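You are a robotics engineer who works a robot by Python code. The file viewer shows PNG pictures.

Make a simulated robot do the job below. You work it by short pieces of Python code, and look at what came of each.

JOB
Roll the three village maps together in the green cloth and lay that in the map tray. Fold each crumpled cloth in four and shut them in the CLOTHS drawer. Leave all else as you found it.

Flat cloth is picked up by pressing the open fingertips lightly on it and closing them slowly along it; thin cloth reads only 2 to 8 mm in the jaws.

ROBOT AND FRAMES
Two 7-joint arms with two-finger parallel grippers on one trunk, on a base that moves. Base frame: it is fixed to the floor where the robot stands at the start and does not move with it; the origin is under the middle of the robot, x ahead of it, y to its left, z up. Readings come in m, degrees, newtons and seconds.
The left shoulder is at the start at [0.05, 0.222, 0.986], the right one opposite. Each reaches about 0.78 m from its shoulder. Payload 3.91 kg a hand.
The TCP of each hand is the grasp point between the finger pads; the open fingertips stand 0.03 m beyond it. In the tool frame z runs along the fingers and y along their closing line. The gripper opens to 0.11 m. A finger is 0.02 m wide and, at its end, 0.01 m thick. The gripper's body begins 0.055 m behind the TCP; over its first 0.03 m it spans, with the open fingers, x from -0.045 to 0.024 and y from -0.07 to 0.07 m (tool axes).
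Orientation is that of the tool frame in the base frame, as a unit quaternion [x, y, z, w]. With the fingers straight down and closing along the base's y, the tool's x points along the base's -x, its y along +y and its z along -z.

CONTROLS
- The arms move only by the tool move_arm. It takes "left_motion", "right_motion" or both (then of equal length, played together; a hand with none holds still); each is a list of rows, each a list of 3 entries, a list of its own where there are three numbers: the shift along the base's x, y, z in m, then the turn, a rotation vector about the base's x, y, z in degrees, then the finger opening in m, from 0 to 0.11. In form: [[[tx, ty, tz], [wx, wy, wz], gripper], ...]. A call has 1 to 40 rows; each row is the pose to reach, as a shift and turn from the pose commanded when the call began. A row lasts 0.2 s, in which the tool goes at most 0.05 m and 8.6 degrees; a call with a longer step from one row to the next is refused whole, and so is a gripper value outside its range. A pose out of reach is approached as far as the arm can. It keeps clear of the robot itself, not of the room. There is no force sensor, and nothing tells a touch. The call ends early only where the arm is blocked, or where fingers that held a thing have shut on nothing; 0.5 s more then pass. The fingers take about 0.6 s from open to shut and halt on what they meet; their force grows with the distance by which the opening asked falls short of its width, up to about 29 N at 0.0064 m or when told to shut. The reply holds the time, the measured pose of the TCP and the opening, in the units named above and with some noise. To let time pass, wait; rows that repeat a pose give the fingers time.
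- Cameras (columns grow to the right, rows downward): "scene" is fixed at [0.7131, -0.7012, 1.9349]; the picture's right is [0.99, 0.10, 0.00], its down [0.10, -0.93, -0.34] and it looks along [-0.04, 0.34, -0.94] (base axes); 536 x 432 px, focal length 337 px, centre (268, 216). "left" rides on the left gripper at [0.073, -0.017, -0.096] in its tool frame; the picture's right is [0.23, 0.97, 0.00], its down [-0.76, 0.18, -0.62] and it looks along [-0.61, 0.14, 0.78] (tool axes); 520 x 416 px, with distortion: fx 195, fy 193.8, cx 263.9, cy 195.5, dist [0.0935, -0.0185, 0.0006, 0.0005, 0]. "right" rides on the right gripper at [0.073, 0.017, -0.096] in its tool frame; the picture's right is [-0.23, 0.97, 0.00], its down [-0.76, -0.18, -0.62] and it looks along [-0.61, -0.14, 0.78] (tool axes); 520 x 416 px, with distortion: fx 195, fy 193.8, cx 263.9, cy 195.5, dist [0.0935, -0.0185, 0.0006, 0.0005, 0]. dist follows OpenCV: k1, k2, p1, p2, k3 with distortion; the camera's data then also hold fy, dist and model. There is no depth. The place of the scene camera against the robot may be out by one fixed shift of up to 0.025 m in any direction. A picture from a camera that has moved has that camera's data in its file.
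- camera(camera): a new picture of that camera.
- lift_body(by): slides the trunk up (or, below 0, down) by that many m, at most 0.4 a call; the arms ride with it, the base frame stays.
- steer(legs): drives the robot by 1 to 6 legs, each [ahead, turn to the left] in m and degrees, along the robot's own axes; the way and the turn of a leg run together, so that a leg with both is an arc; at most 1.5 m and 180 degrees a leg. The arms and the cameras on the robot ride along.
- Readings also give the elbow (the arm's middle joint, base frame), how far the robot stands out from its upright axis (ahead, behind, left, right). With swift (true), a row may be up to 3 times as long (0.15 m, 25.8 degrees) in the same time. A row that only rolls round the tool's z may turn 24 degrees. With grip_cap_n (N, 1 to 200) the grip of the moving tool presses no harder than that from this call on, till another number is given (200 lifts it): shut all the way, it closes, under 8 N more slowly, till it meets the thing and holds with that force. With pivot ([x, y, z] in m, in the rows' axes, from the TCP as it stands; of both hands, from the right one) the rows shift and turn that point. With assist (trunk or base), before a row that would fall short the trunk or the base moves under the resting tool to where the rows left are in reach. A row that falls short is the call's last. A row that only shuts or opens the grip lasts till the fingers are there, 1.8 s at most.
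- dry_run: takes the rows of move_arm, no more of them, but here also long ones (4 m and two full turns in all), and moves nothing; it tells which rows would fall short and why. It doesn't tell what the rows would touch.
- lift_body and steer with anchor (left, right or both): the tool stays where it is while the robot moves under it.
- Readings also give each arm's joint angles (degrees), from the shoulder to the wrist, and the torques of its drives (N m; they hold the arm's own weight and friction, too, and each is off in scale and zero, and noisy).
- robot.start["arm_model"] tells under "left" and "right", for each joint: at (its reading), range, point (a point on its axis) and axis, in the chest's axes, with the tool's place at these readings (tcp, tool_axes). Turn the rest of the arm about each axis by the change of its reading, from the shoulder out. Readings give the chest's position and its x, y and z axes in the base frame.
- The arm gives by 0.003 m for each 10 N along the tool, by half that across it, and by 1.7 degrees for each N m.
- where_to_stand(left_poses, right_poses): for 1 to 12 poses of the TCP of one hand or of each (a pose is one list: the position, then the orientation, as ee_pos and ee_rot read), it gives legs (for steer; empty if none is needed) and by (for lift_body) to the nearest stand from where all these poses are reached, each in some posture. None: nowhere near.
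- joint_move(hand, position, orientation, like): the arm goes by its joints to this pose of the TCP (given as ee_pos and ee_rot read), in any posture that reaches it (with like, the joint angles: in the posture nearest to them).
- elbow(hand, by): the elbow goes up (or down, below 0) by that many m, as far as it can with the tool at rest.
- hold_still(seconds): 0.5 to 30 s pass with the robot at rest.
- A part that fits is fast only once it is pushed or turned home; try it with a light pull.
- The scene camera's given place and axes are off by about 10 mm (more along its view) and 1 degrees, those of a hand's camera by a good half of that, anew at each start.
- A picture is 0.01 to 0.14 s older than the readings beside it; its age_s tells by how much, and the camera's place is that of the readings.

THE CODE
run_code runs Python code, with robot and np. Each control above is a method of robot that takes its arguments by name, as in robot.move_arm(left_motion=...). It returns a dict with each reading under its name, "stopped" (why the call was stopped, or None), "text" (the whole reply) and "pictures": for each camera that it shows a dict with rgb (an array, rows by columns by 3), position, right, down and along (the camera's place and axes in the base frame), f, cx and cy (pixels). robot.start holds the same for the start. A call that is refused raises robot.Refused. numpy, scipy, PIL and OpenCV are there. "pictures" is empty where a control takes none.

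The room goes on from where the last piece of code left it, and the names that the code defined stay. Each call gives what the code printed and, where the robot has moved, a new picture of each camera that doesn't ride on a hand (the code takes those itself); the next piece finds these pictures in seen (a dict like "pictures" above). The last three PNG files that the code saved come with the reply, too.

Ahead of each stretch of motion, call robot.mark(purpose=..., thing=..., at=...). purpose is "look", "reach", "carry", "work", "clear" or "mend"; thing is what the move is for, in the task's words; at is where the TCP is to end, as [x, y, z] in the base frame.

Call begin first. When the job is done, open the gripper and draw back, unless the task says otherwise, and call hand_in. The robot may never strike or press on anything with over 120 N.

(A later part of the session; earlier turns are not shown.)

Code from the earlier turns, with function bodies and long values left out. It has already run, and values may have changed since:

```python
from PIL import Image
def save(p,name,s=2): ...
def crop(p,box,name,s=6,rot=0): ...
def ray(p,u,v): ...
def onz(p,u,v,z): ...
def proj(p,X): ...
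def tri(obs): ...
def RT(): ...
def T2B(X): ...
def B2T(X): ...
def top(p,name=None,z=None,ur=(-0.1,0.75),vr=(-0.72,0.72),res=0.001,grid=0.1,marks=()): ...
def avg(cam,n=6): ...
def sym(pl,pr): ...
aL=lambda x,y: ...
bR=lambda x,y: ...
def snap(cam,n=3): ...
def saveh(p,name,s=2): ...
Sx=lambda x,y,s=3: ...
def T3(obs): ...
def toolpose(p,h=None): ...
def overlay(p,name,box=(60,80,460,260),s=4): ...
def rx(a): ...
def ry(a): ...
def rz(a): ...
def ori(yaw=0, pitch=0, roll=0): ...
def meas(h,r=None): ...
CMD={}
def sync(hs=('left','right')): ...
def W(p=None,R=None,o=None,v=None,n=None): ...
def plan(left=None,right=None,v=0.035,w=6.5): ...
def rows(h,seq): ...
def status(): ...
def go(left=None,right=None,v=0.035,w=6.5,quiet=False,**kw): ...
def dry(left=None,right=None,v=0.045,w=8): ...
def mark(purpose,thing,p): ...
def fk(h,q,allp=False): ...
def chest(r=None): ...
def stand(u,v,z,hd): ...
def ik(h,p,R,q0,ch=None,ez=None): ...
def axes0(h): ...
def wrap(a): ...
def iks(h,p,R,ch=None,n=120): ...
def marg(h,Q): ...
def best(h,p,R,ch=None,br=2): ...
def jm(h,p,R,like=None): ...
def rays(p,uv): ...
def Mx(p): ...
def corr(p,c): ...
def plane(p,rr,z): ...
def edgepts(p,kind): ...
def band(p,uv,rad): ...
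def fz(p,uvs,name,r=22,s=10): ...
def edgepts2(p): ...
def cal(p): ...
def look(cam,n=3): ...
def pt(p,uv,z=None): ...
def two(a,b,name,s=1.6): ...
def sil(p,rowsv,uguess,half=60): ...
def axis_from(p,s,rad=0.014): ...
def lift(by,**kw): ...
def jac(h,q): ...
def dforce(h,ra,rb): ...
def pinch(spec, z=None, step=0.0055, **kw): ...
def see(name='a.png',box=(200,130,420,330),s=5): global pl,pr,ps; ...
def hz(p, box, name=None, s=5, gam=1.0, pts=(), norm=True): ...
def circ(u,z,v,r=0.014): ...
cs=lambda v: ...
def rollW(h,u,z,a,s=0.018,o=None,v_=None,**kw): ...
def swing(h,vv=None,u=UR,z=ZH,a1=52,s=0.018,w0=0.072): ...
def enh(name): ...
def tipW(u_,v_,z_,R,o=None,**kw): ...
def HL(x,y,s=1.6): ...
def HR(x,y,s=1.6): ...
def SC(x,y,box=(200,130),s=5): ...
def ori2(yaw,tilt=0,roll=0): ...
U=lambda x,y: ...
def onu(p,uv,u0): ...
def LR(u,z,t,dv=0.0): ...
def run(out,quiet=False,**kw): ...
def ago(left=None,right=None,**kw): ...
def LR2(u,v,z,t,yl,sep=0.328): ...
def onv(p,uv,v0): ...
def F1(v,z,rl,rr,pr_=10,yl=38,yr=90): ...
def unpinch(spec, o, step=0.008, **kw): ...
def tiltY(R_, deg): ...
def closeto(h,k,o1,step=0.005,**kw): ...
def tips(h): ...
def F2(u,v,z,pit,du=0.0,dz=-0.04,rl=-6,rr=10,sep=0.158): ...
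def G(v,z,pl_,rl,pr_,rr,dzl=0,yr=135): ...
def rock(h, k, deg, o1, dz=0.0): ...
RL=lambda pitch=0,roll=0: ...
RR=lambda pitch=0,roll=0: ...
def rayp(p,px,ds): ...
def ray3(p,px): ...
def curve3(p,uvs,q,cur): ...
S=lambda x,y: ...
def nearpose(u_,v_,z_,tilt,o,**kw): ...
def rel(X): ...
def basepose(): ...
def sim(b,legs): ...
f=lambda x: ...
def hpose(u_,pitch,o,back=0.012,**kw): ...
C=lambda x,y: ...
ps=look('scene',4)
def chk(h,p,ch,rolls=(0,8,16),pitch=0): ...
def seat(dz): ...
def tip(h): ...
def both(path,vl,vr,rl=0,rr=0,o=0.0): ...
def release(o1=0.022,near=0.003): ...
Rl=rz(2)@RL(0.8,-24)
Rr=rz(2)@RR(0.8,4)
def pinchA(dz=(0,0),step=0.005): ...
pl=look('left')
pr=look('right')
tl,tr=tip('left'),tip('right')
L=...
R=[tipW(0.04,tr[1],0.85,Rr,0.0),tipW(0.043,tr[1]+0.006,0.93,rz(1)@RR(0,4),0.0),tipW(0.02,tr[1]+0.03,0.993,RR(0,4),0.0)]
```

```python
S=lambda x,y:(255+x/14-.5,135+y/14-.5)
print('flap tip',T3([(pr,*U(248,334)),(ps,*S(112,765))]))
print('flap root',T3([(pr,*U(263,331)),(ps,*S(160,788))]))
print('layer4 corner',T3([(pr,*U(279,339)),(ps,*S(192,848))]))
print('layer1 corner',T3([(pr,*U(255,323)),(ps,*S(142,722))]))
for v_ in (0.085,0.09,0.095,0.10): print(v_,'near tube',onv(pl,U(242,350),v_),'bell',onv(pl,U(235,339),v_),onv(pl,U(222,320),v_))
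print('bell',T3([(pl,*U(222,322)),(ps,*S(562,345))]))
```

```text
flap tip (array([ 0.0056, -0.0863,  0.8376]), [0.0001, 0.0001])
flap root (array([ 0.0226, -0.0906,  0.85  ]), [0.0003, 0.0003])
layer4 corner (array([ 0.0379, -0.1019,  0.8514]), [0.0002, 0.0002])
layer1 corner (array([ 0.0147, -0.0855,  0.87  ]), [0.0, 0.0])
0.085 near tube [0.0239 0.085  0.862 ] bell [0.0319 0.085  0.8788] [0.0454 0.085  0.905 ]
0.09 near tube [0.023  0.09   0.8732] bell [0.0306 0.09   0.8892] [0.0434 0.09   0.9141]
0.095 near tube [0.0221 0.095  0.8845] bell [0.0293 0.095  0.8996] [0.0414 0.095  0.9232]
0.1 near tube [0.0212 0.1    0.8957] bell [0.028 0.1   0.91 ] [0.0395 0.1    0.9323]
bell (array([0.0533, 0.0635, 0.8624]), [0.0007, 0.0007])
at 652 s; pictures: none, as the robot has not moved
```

```python
VL,VR=0.225,0.092
def two_(u_,z_,dv=0,pi_=0,rl=-14,rr=4,v=None): return tipW(u_,VL+dv,z_+0.001,RL(pi_,rl),0.0,v=v),tipW(u_,VR+dv,z_,RR(pi_,rr),0.0,v=v)
def seq(lst): return dict(left=[a for a,b in lst],right=[b for a,b in lst])
downY=[two_(-0.03,0.99,-0.07,rl=-16,v=0.026),two_(-0.048,0.955,0,v=0.024),two_(-0.046,0.895,0,v=0.02),two_(-0.028,0.848,0,v=0.016)]
dragY=[two_(-0.036,0.833,v=0.012),two_(-0.09,0.825,v=0.016)]
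layY=[two_(-0.14,0.80,pi_=-2,v=0.028),two_(-0.188,0.756,pi_=-4,v=0.028),two_(-0.214,0.724,pi_=-5,v=0.022),two_(-0.227,0.706,pi_=-6,v=0.014)]
dry(**seq(downY+dragY+layY))
mark('carry','yellow cloth',downY[-1][0]['p'])
ago(**seq(downY))
see(box=(240,100,330,190),s=10)
Image.fromarray(np.hstack([hz(pl,(200,230,320,380),s=7),hz(pr,(200,210,320,360),s=7)])).save('b.png')
```

```text
26 rows; every row is in reach
14 rows; every row is in reach
left [-0.0291  0.2321  0.8778] err mm [-1.1 -0.2 -0.3] deg 0.2 open 0.0031 q [73.8, 26.0, -88.2, 93.2, 80.9, -72.6, -23.8] el [-0.16  0.54  1.09]
right [-0.028   0.09    0.8774] err mm [-0.   0.1 -0.5] deg 0.2 open 0.0041 q [79.0, 34.0, -94.2, 97.4, 81.1, -77.4, -25.7] el [-0.17 -0.17  1.12]
t 654.9 stopped None chest [-0.4715  0.2002  1.1662]
at 655 s; pictures: scene, a.png, s.png, b.png
```

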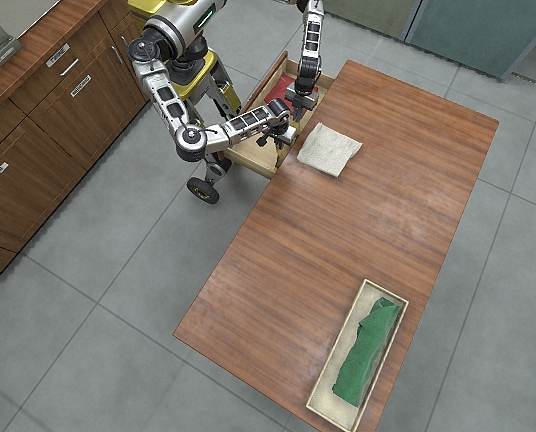

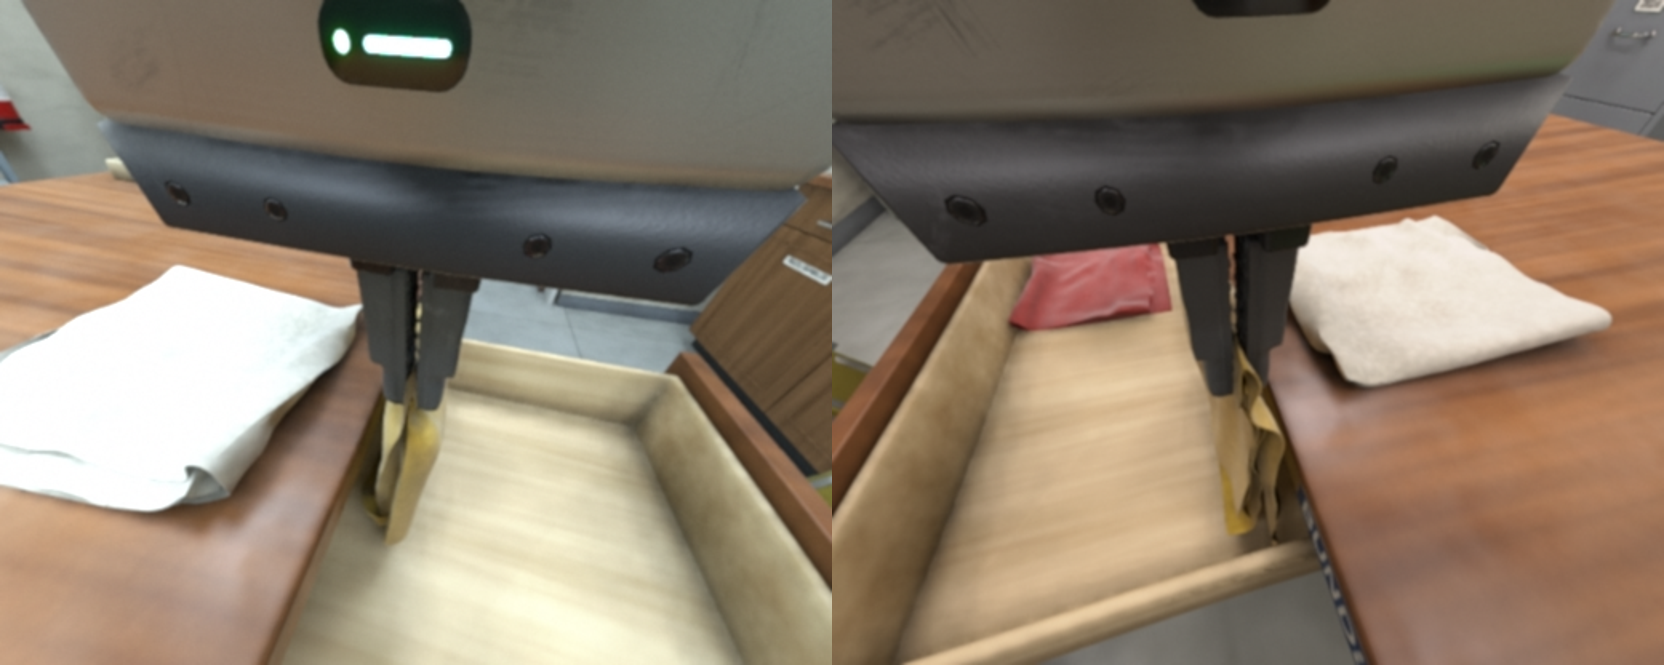

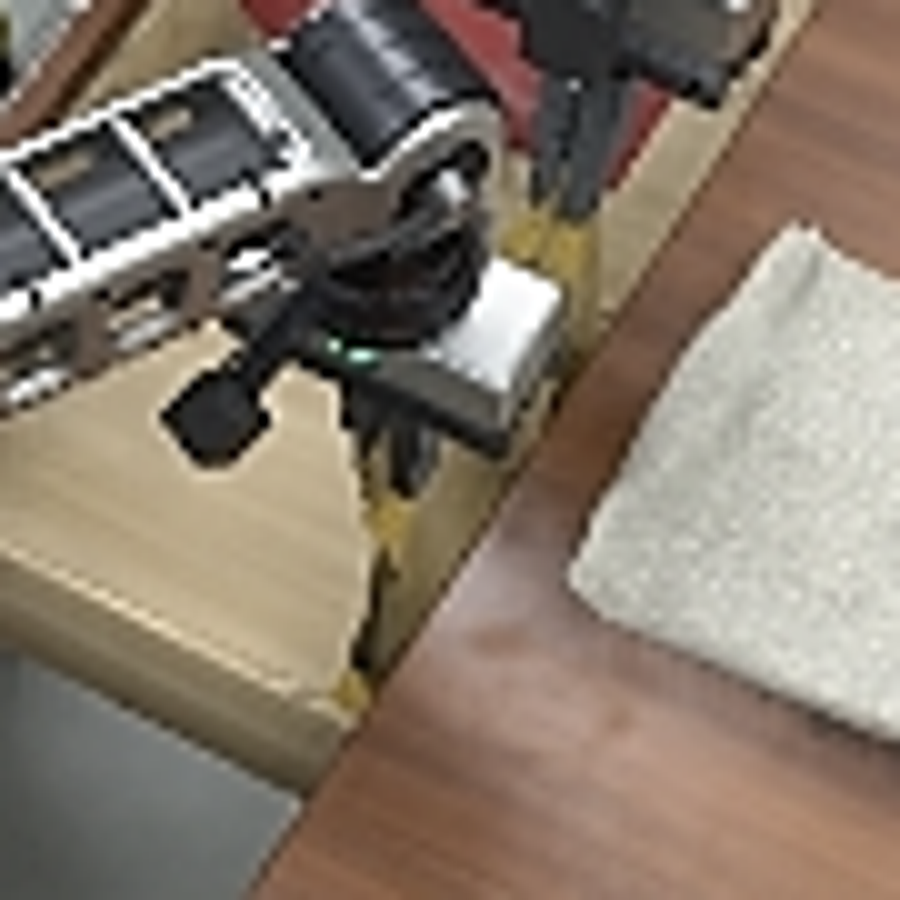

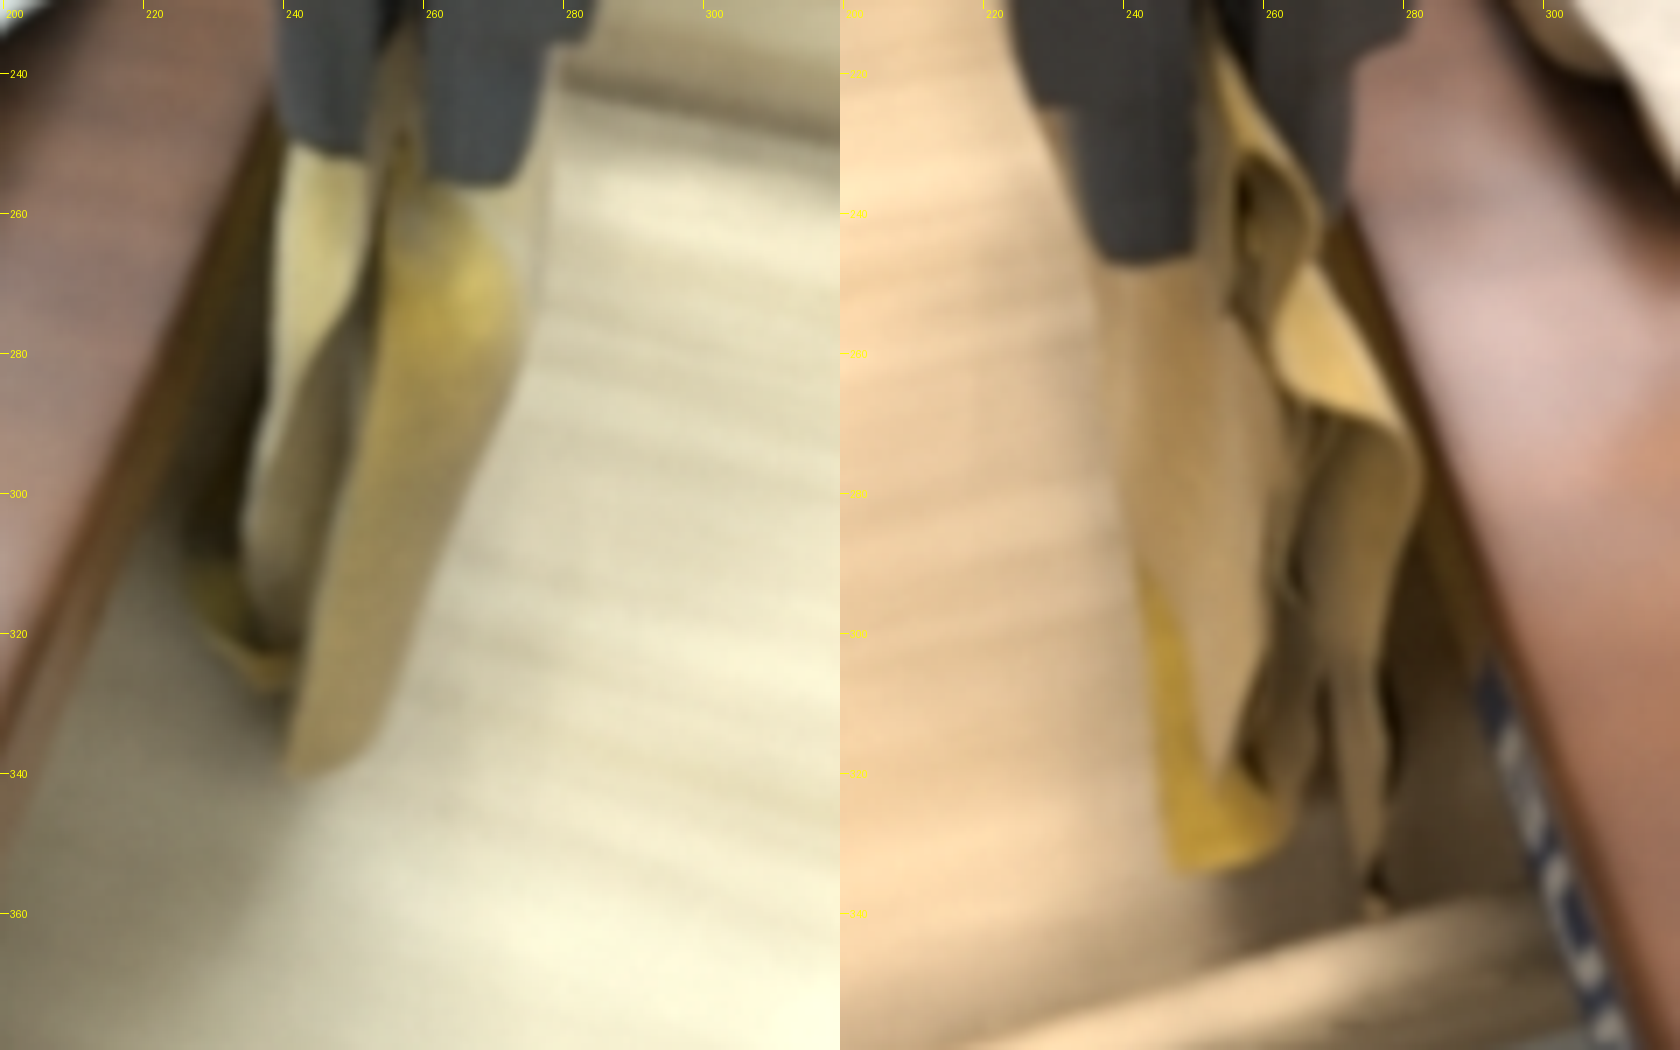

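```python
print('floor',onv(pl,U(635/1.6,428/1.6),0.043),onv(pl,U(300,245),0.043),'top corner',pt(pl,U(672/1.6,382/1.6),0.754))
mark('carry','yellow cloth',dragY[-1][0]['p'])
ago(**seq(dragY))
see(box=(240,100,330,190),s=10)
Image.fromarray(np.hstack([hz(pl,(180,230,300,380),s=7),hz(pr,(220,210,340,360),s=7)])).save('b.png')
```

```text
floor [-0.2507  0.043   0.6809] [-0.0826  0.043   0.6868] top corner [-0.2473  0.0477  0.754 ]
5 rows; every row is in reach
left [-0.0912  0.2324  0.8548] err mm [-1.2  0.2 -0.3] deg 0.2 open 0.0031 q [69.8, 29.8, -91.0, 106.4, 73.3, -70.8, -13.2] el [-0.17  0.55  1.07]
right [-0.0899  0.09    0.8542] err mm [ 0.1  0.1 -0.7] deg 0.2 open 0.0041 q [75.2, 38.3, -96.5, 110.7, 74.3, -75.9, -15.5] el [-0.18 -0.19  1.1 ]
t 656.8 stopped None chest [-0.4713  0.2001  1.1662]
at 657 s; pictures: scene, a.png, s.png, b.png
```

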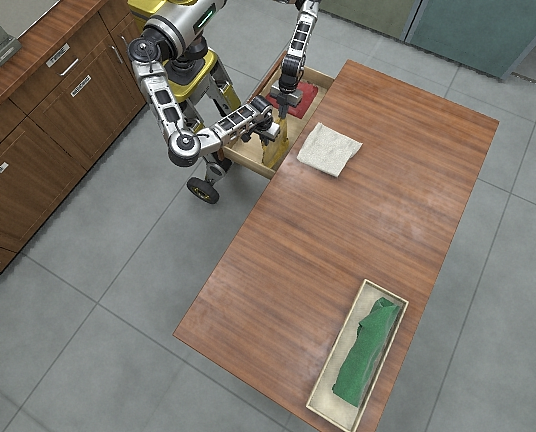

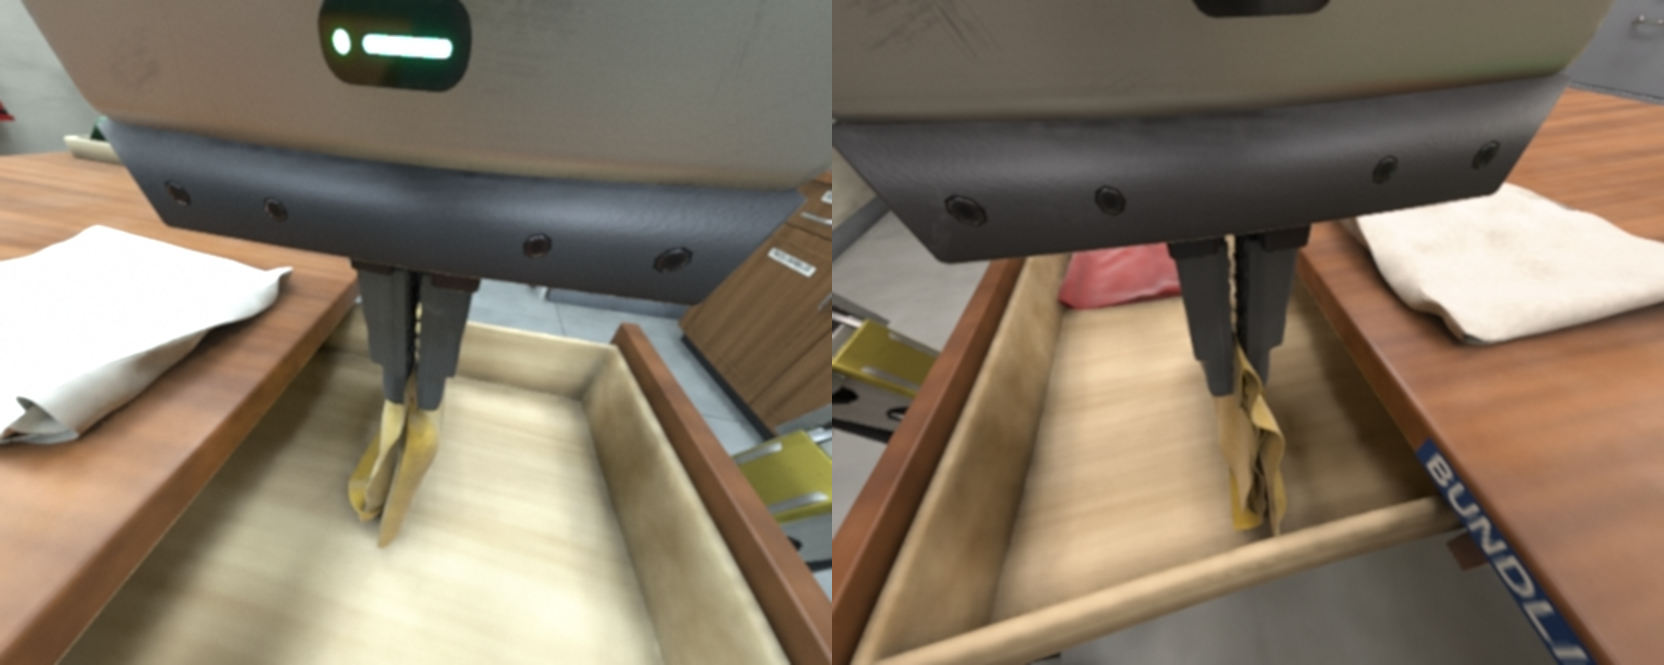

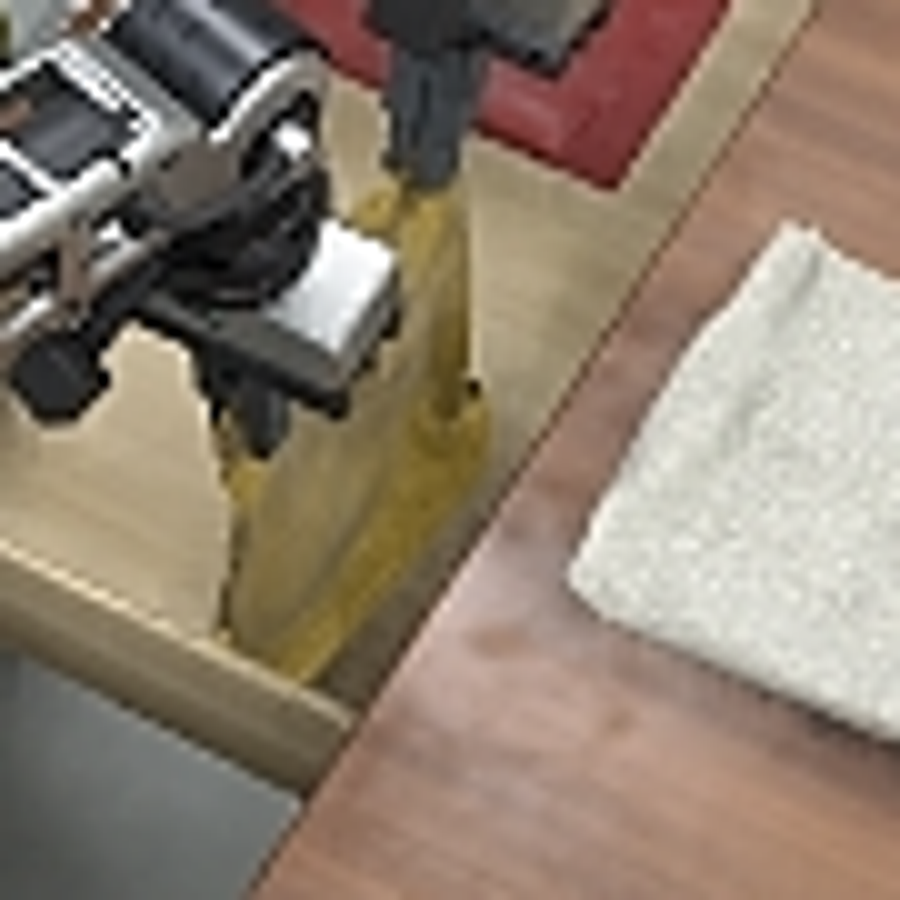

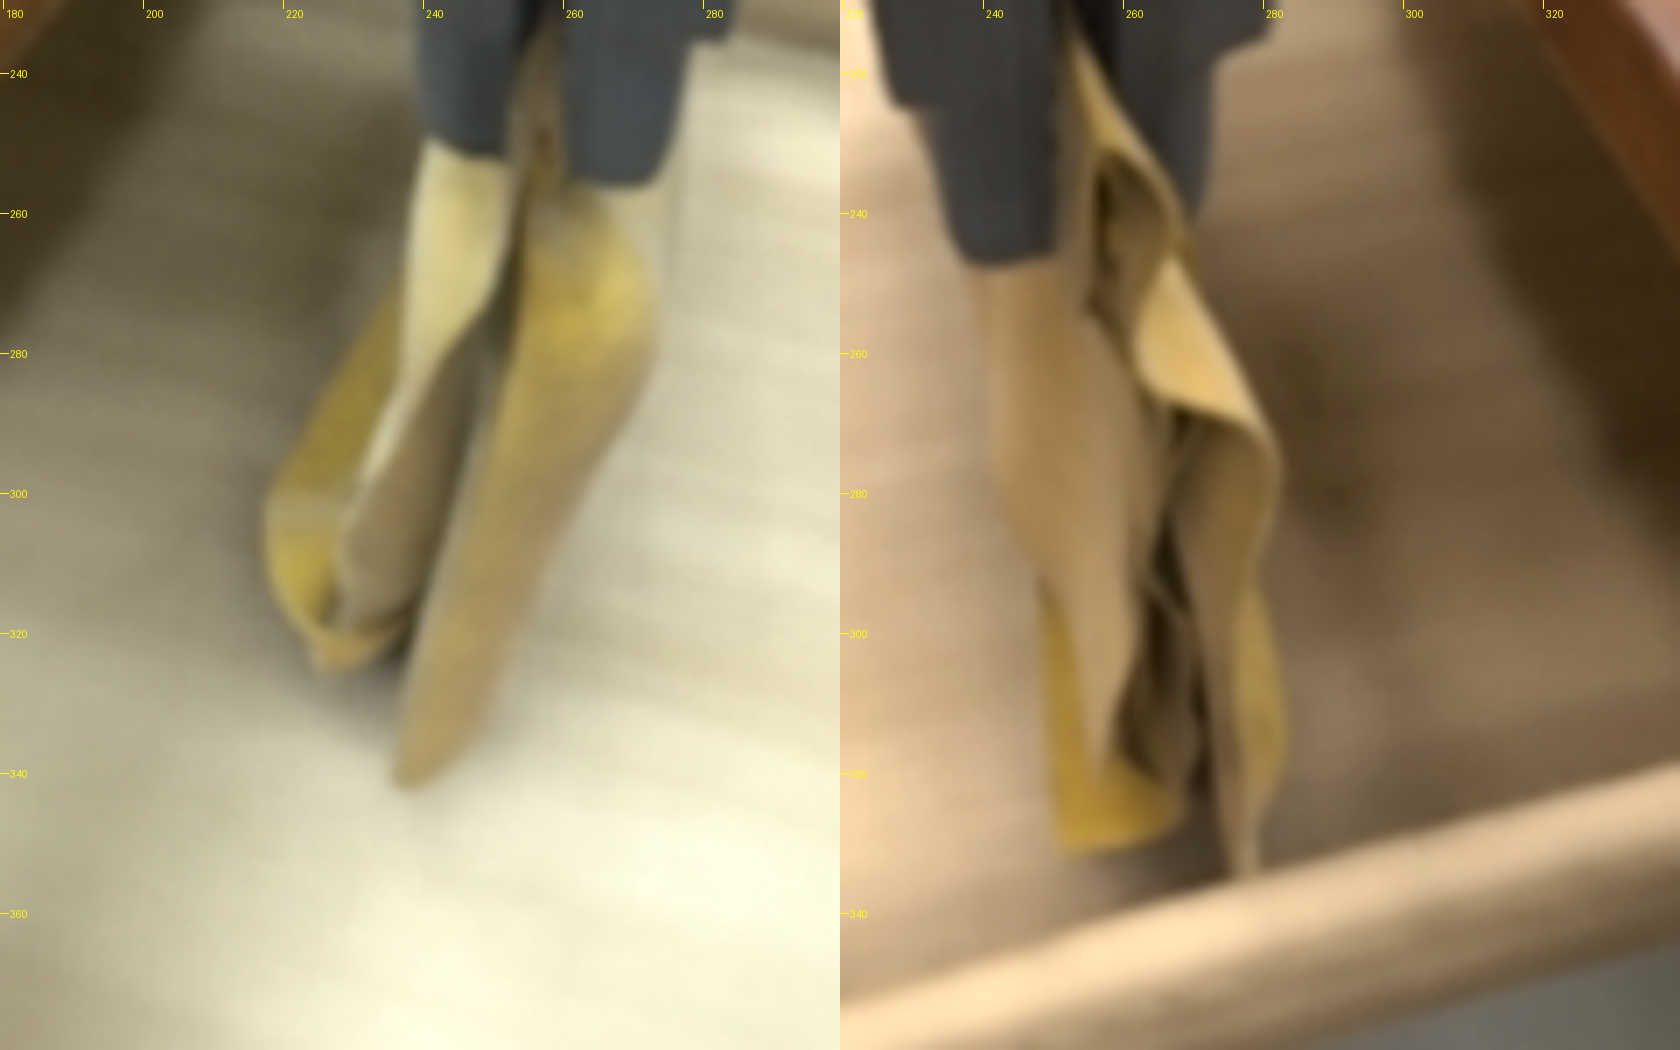

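```python
layY=[two_(-0.135,0.808,pi_=-2,v=0.026),two_(-0.185,0.766,pi_=-4,v=0.028),two_(-0.213,0.728,pi_=-5,v=0.022),two_(-0.228,0.704,pi_=-6,v=0.014)]
mark('carry','yellow cloth',layY[-1][0]['p'])
ago(**seq(layY))
see(box=(220,90,320,190),s=10)
Image.fromarray(np.hstack([hz(pl,(60,170,300,320),s=4),hz(pr,(220,150,470,300),s=4)])).save('b.png')
```

```text
9 rows; every row is in reach
left [-0.2257  0.2324  0.7335] err mm [-0.7  0.1 -0.4] deg 0.5 open 0.0031 q [52.8, 30.1, -103.3, 112.4, 52.8, -61.6, 0.5] el [-0.21  0.56  1.  ]
right [-0.2246  0.0897  0.7335] err mm [ 0.3 -0.3 -0.3] deg 0.2 open 0.0041 q [57.7, 38.3, -108.3, 117.0, 54.1, -67.2, -1.6] el [-0.22 -0.19  1.03]
t 659.6 stopped None chest [-0.4714  0.2001  1.1651]
at 660 s; pictures: scene, a.png, s.png, b.png
```

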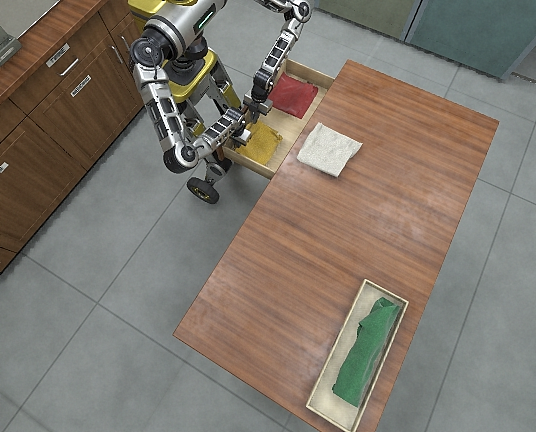

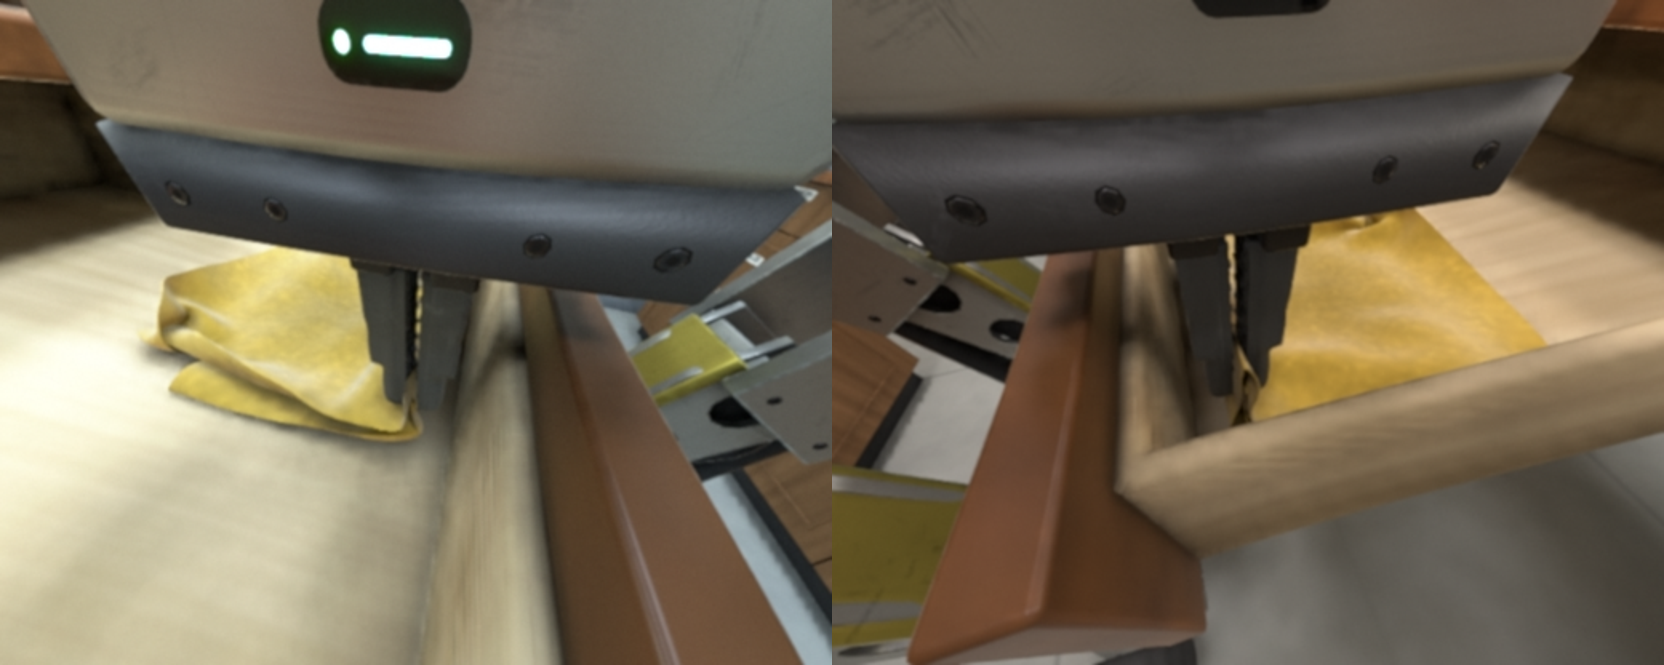

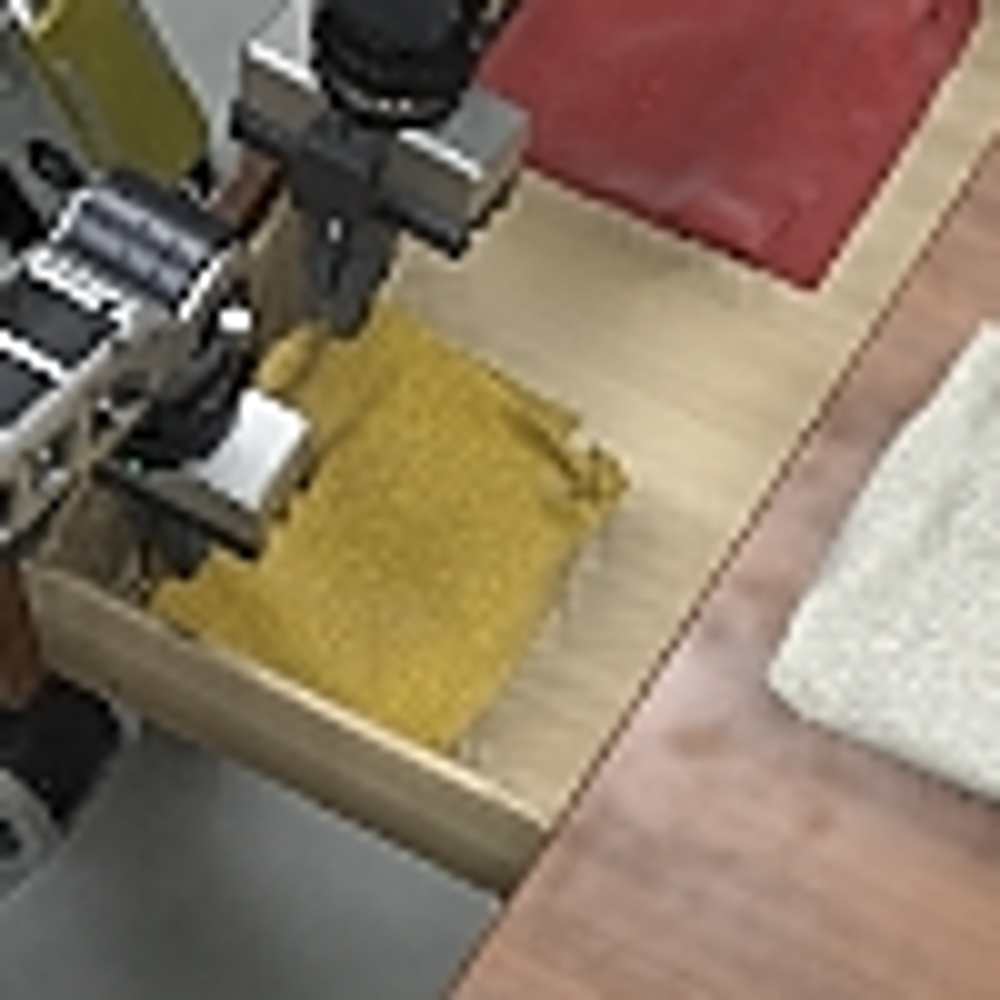

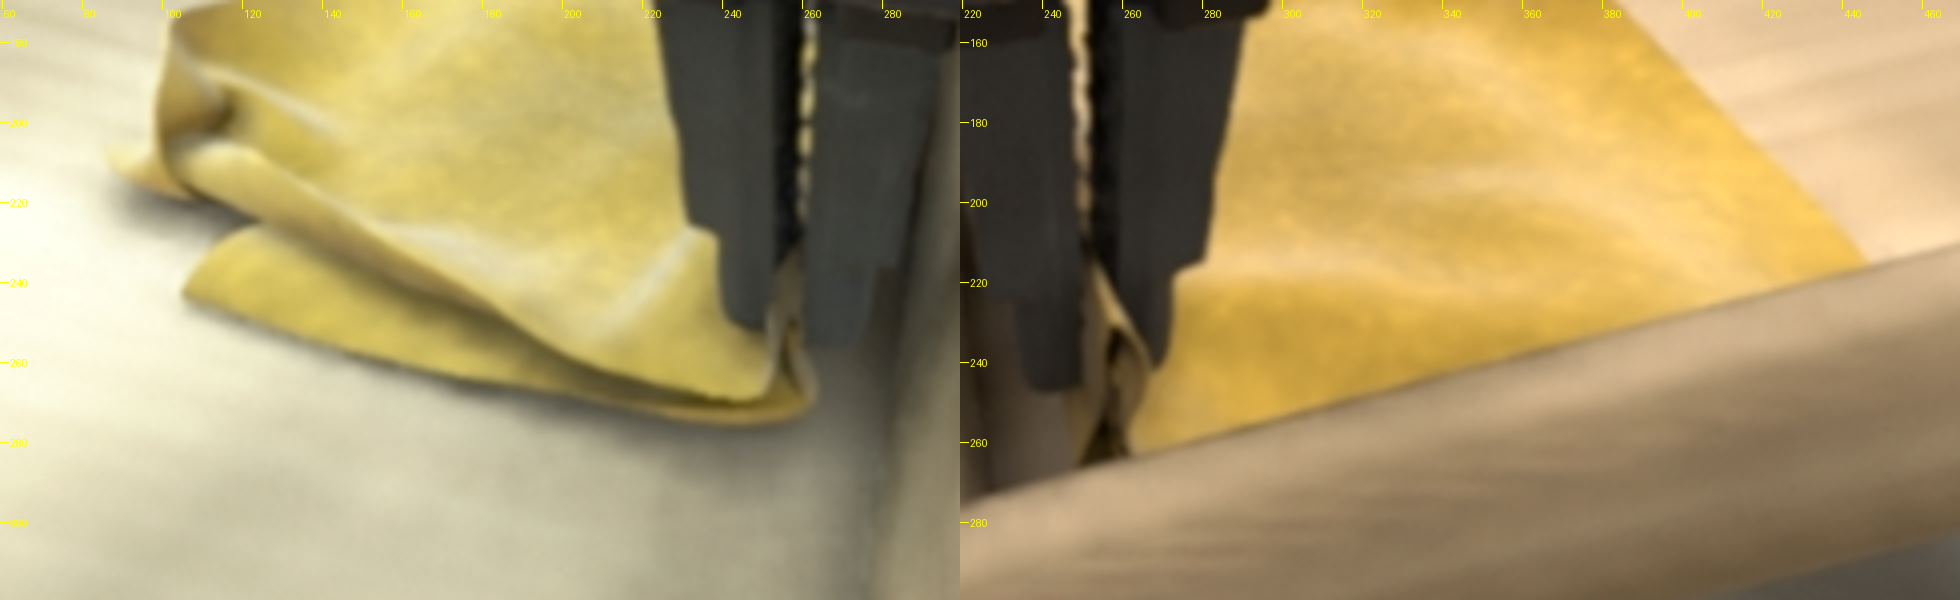

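```python
ago(**seq([two_(-0.212,0.701,pi_=-6,v=0.008)]),quiet=True)
mark('clear','yellow cloth',[-0.21,0.232,0.79])
release(o1=0.026,near=0.016)
pL,pR=CMD['left'][0].copy(),CMD['right'][0].copy()
L=[W(pL+[0.0,0,0.045],RL(-6,-14),0.026,v=0.018),W(np.array([-0.15,0.25,0.86]),RL(-3,-8),0.034),tipW(0.035,0.275,0.86,RL(0,0),0.05)]
R=[W(pR+[0.0,0,0.045],RR(-6,4),0.026),W(np.array([-0.15,0.10,0.86]),RR(-3,2),0.034),tipW(0.035,0.12,0.86,RR(0,0),0.05)]
mark('reach','white cloth',L[-1]['p'])
ago(left=L,right=R,v=0.04)
see(box=(200,40,400,240),s=6)
```

```text
3 rows; every row is in reach
11 rows; every row is in reach
left [0.0341 0.275  0.8895] err mm [-0.9  0.  -0.5] deg 0.2 open 0.0504 q [80.1, 19.3, -91.2, 75.6, 82.1, -83.5, -33.2] el [-0.14  0.5   1.12]
right [0.0356 0.1202 0.8904] err mm [0.6 0.2 0.4] deg 0.4 open 0.0509 q [81.0, 20.6, -92.5, 76.3, 83.3, -82.4, -33.7] el [-0.14 -0.11  1.12]
t 664.1 stopped None chest [-0.4713  0.2003  1.1652]
at 664 s; pictures: scene, a.png, s.png
```

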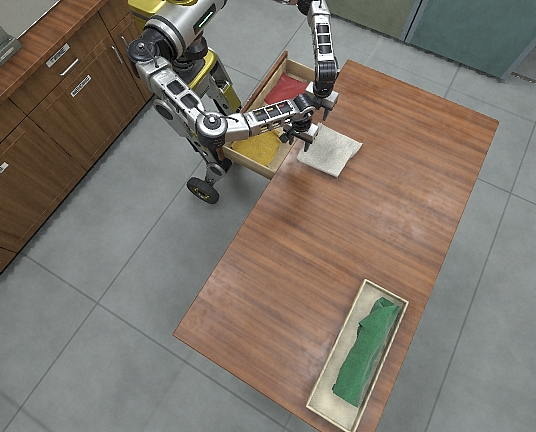

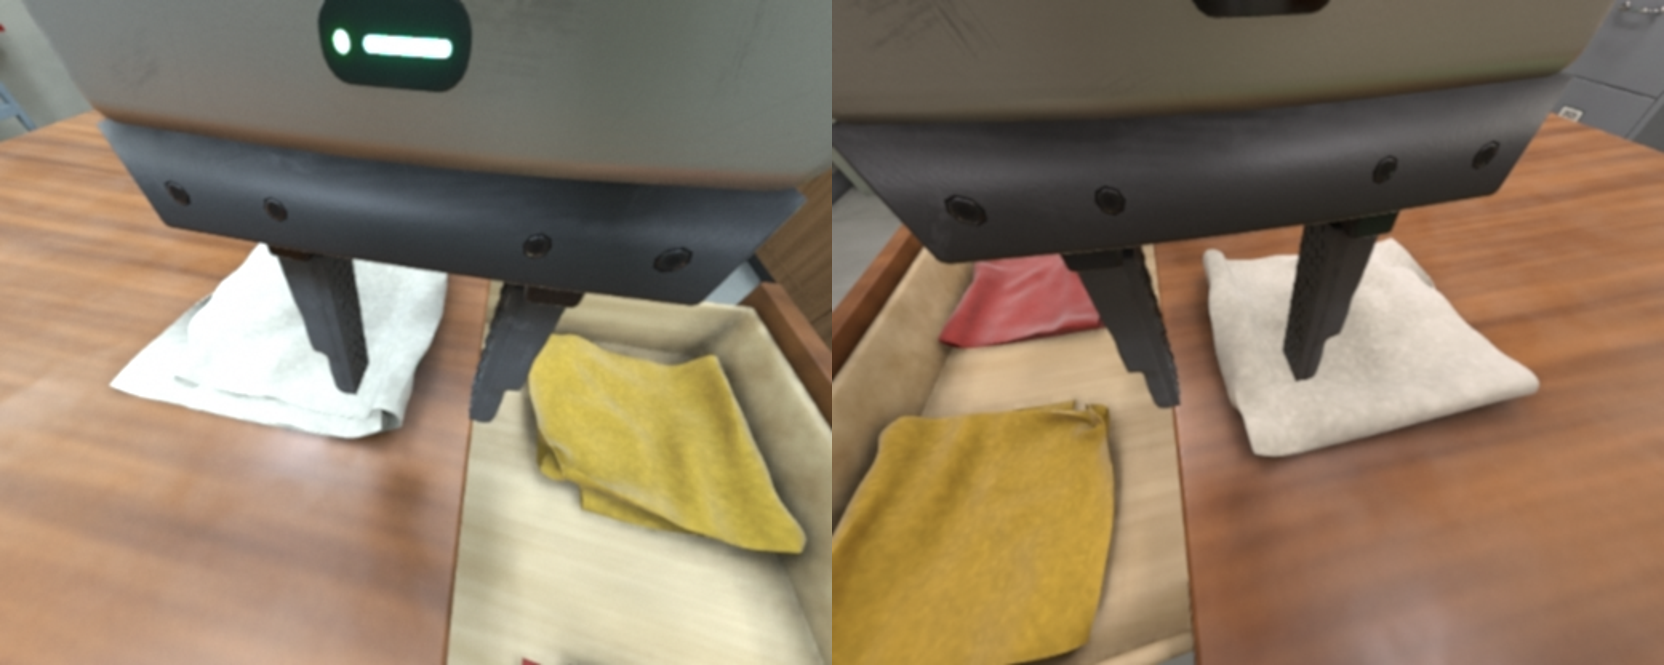

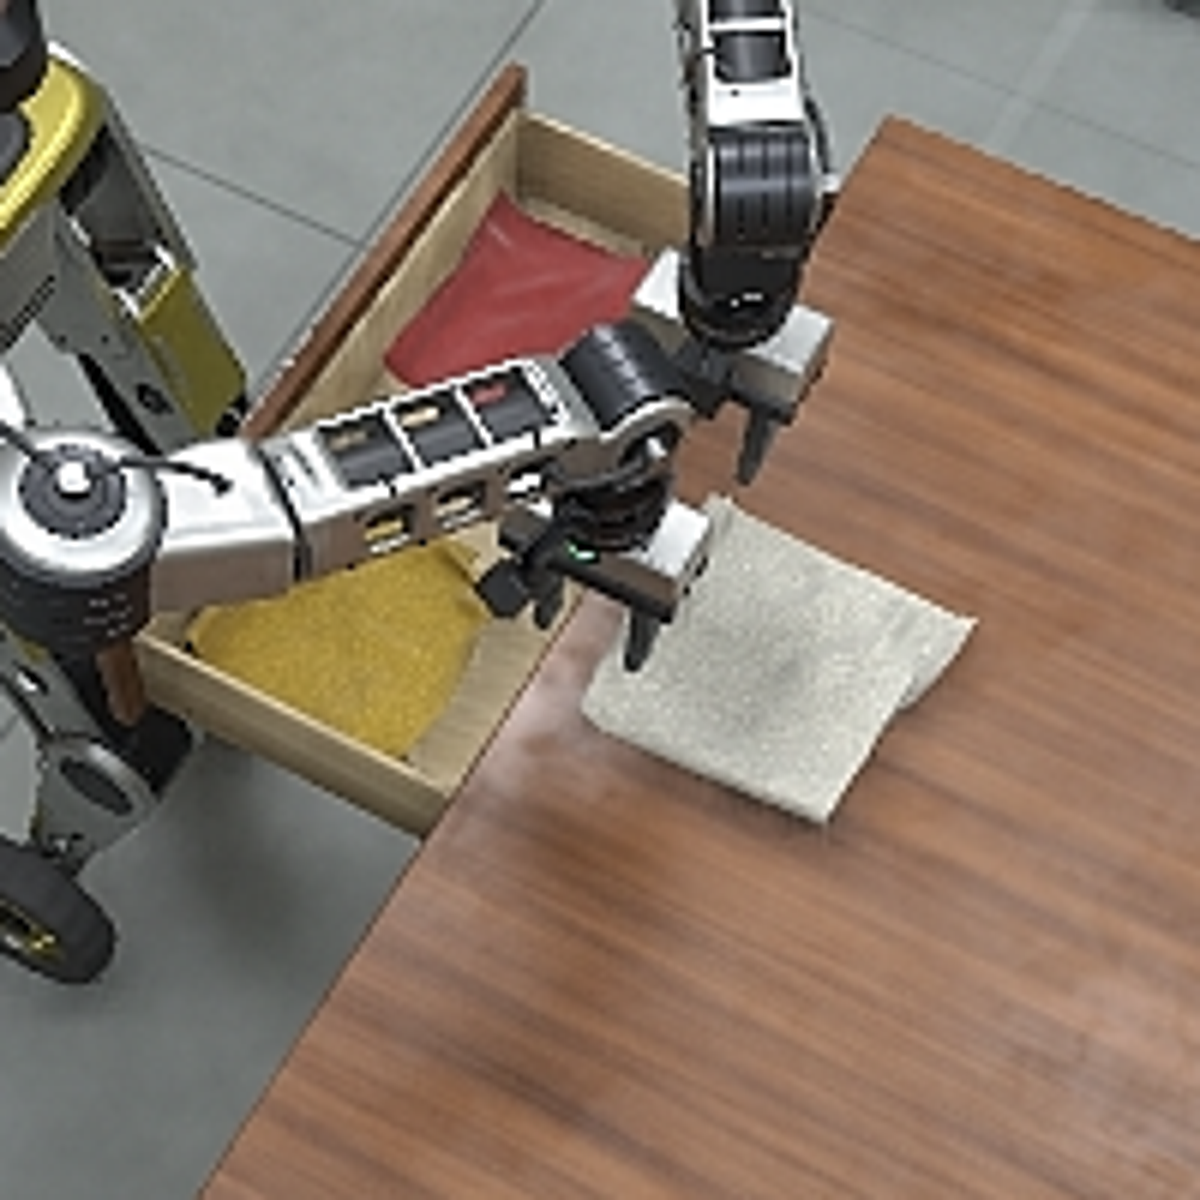

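```python
hz(pl,(150,190,300,290),'a.png',s=9,gam=3); hz(pr,(215,140,335,295),'b.png',s=7,gam=2)
print('left top',T3([(pl,*U(241,256)),(pr,*U(238,157))]))
for a in [(251,266),(240,270),(220,273),(238,258),(200,258),(150,245),(255,240),(270,205)]: print(a,pt(pl,U(*a),0.80),pt(pl,U(*a),0.812),pt(pl,U(*a),0.824))
for a in [(264,280),(272,285),(255,258),(245,225),(236,190),(310,278)]: print(a,pt(pr,U(*a),0.80),pt(pr,U(*a),0.812),pt(pr,U(*a),0.824))
top(pl,'t1.png',z=0.69,ur=(-0.28,0.0),vr=(0.0,0.45),res=0.0005,grid=0.05);top(pr,'t2.png',z=0.69,ur=(-0.28,0.0),vr=(0.1,0.58),res=0.0005,grid=0.05)
Image.fromarray(np.hstack([np.array(Image.open('t2.png')),np.array(Image.open('t1.png'))])).save('t.png')
hz(pl,(150,190,300,290),'a.png',s=9,gam=3); hz(pr,(215,140,335,295),'b.png',s=7,gam=2)
```

```text
left top (array([0.0511, 0.2725, 0.8261]), [0.0005, 0.0005])
(251, 266) [0.0437 0.2678 0.8   ] [0.0422 0.2733 0.812 ] [0.0407 0.2788 0.824 ]
(240, 270) [0.0533 0.2745 0.8   ] [0.0511 0.2796 0.812 ] [0.049  0.2846 0.824 ]
(220, 273) [0.0715 0.282  0.8   ] [0.0682 0.2866 0.812 ] [0.0648 0.2911 0.824 ]
(238, 258) [0.0591 0.2623 0.8   ] [0.0565 0.2682 0.812 ] [0.054 0.274 0.824]
(200, 258) [0.0971 0.2713 0.8   ] [0.0921 0.2766 0.812 ] [0.0871 0.2818 0.824 ]
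(150, 245) [0.1544 0.2687 0.8   ] [0.1457 0.2741 0.812 ] [0.137  0.2795 0.824 ]
(255, 240) [0.0471 0.2366 0.8   ] [0.0453 0.2441 0.812 ] [0.0436 0.2516 0.824 ]
(270, 205) [0.0408 0.1799 0.8   ] [0.0395 0.1911 0.812 ] [0.0382 0.2023 0.824 ]
(264, 280) [0.0431 0.1088 0.8   ] [0.0414 0.1043 0.812 ] [0.0397 0.0998 0.824 ]
(272, 285) [0.0491 0.1026 0.8   ] [0.047  0.0985 0.812 ] [0.0449 0.0944 0.824 ]
(255, 258) [0.0403 0.1329 0.8   ] [0.0388 0.1267 0.812 ] [0.0373 0.1206 0.824 ]
(245, 225) [0.0391 0.1767 0.8   ] [0.0376 0.1676 0.812 ] [0.0362 0.1585 0.824 ]
(236, 190) [0.0395 0.2376 0.8   ] [0.038  0.2245 0.812 ] [0.0366 0.2113 0.824 ]
(310, 278) [0.0856 0.1008 0.8   ] [0.0811 0.0969 0.812 ] [0.0765 0.0929 0.824 ]
at 664 s; pictures: t.png, a.png, b.png
```

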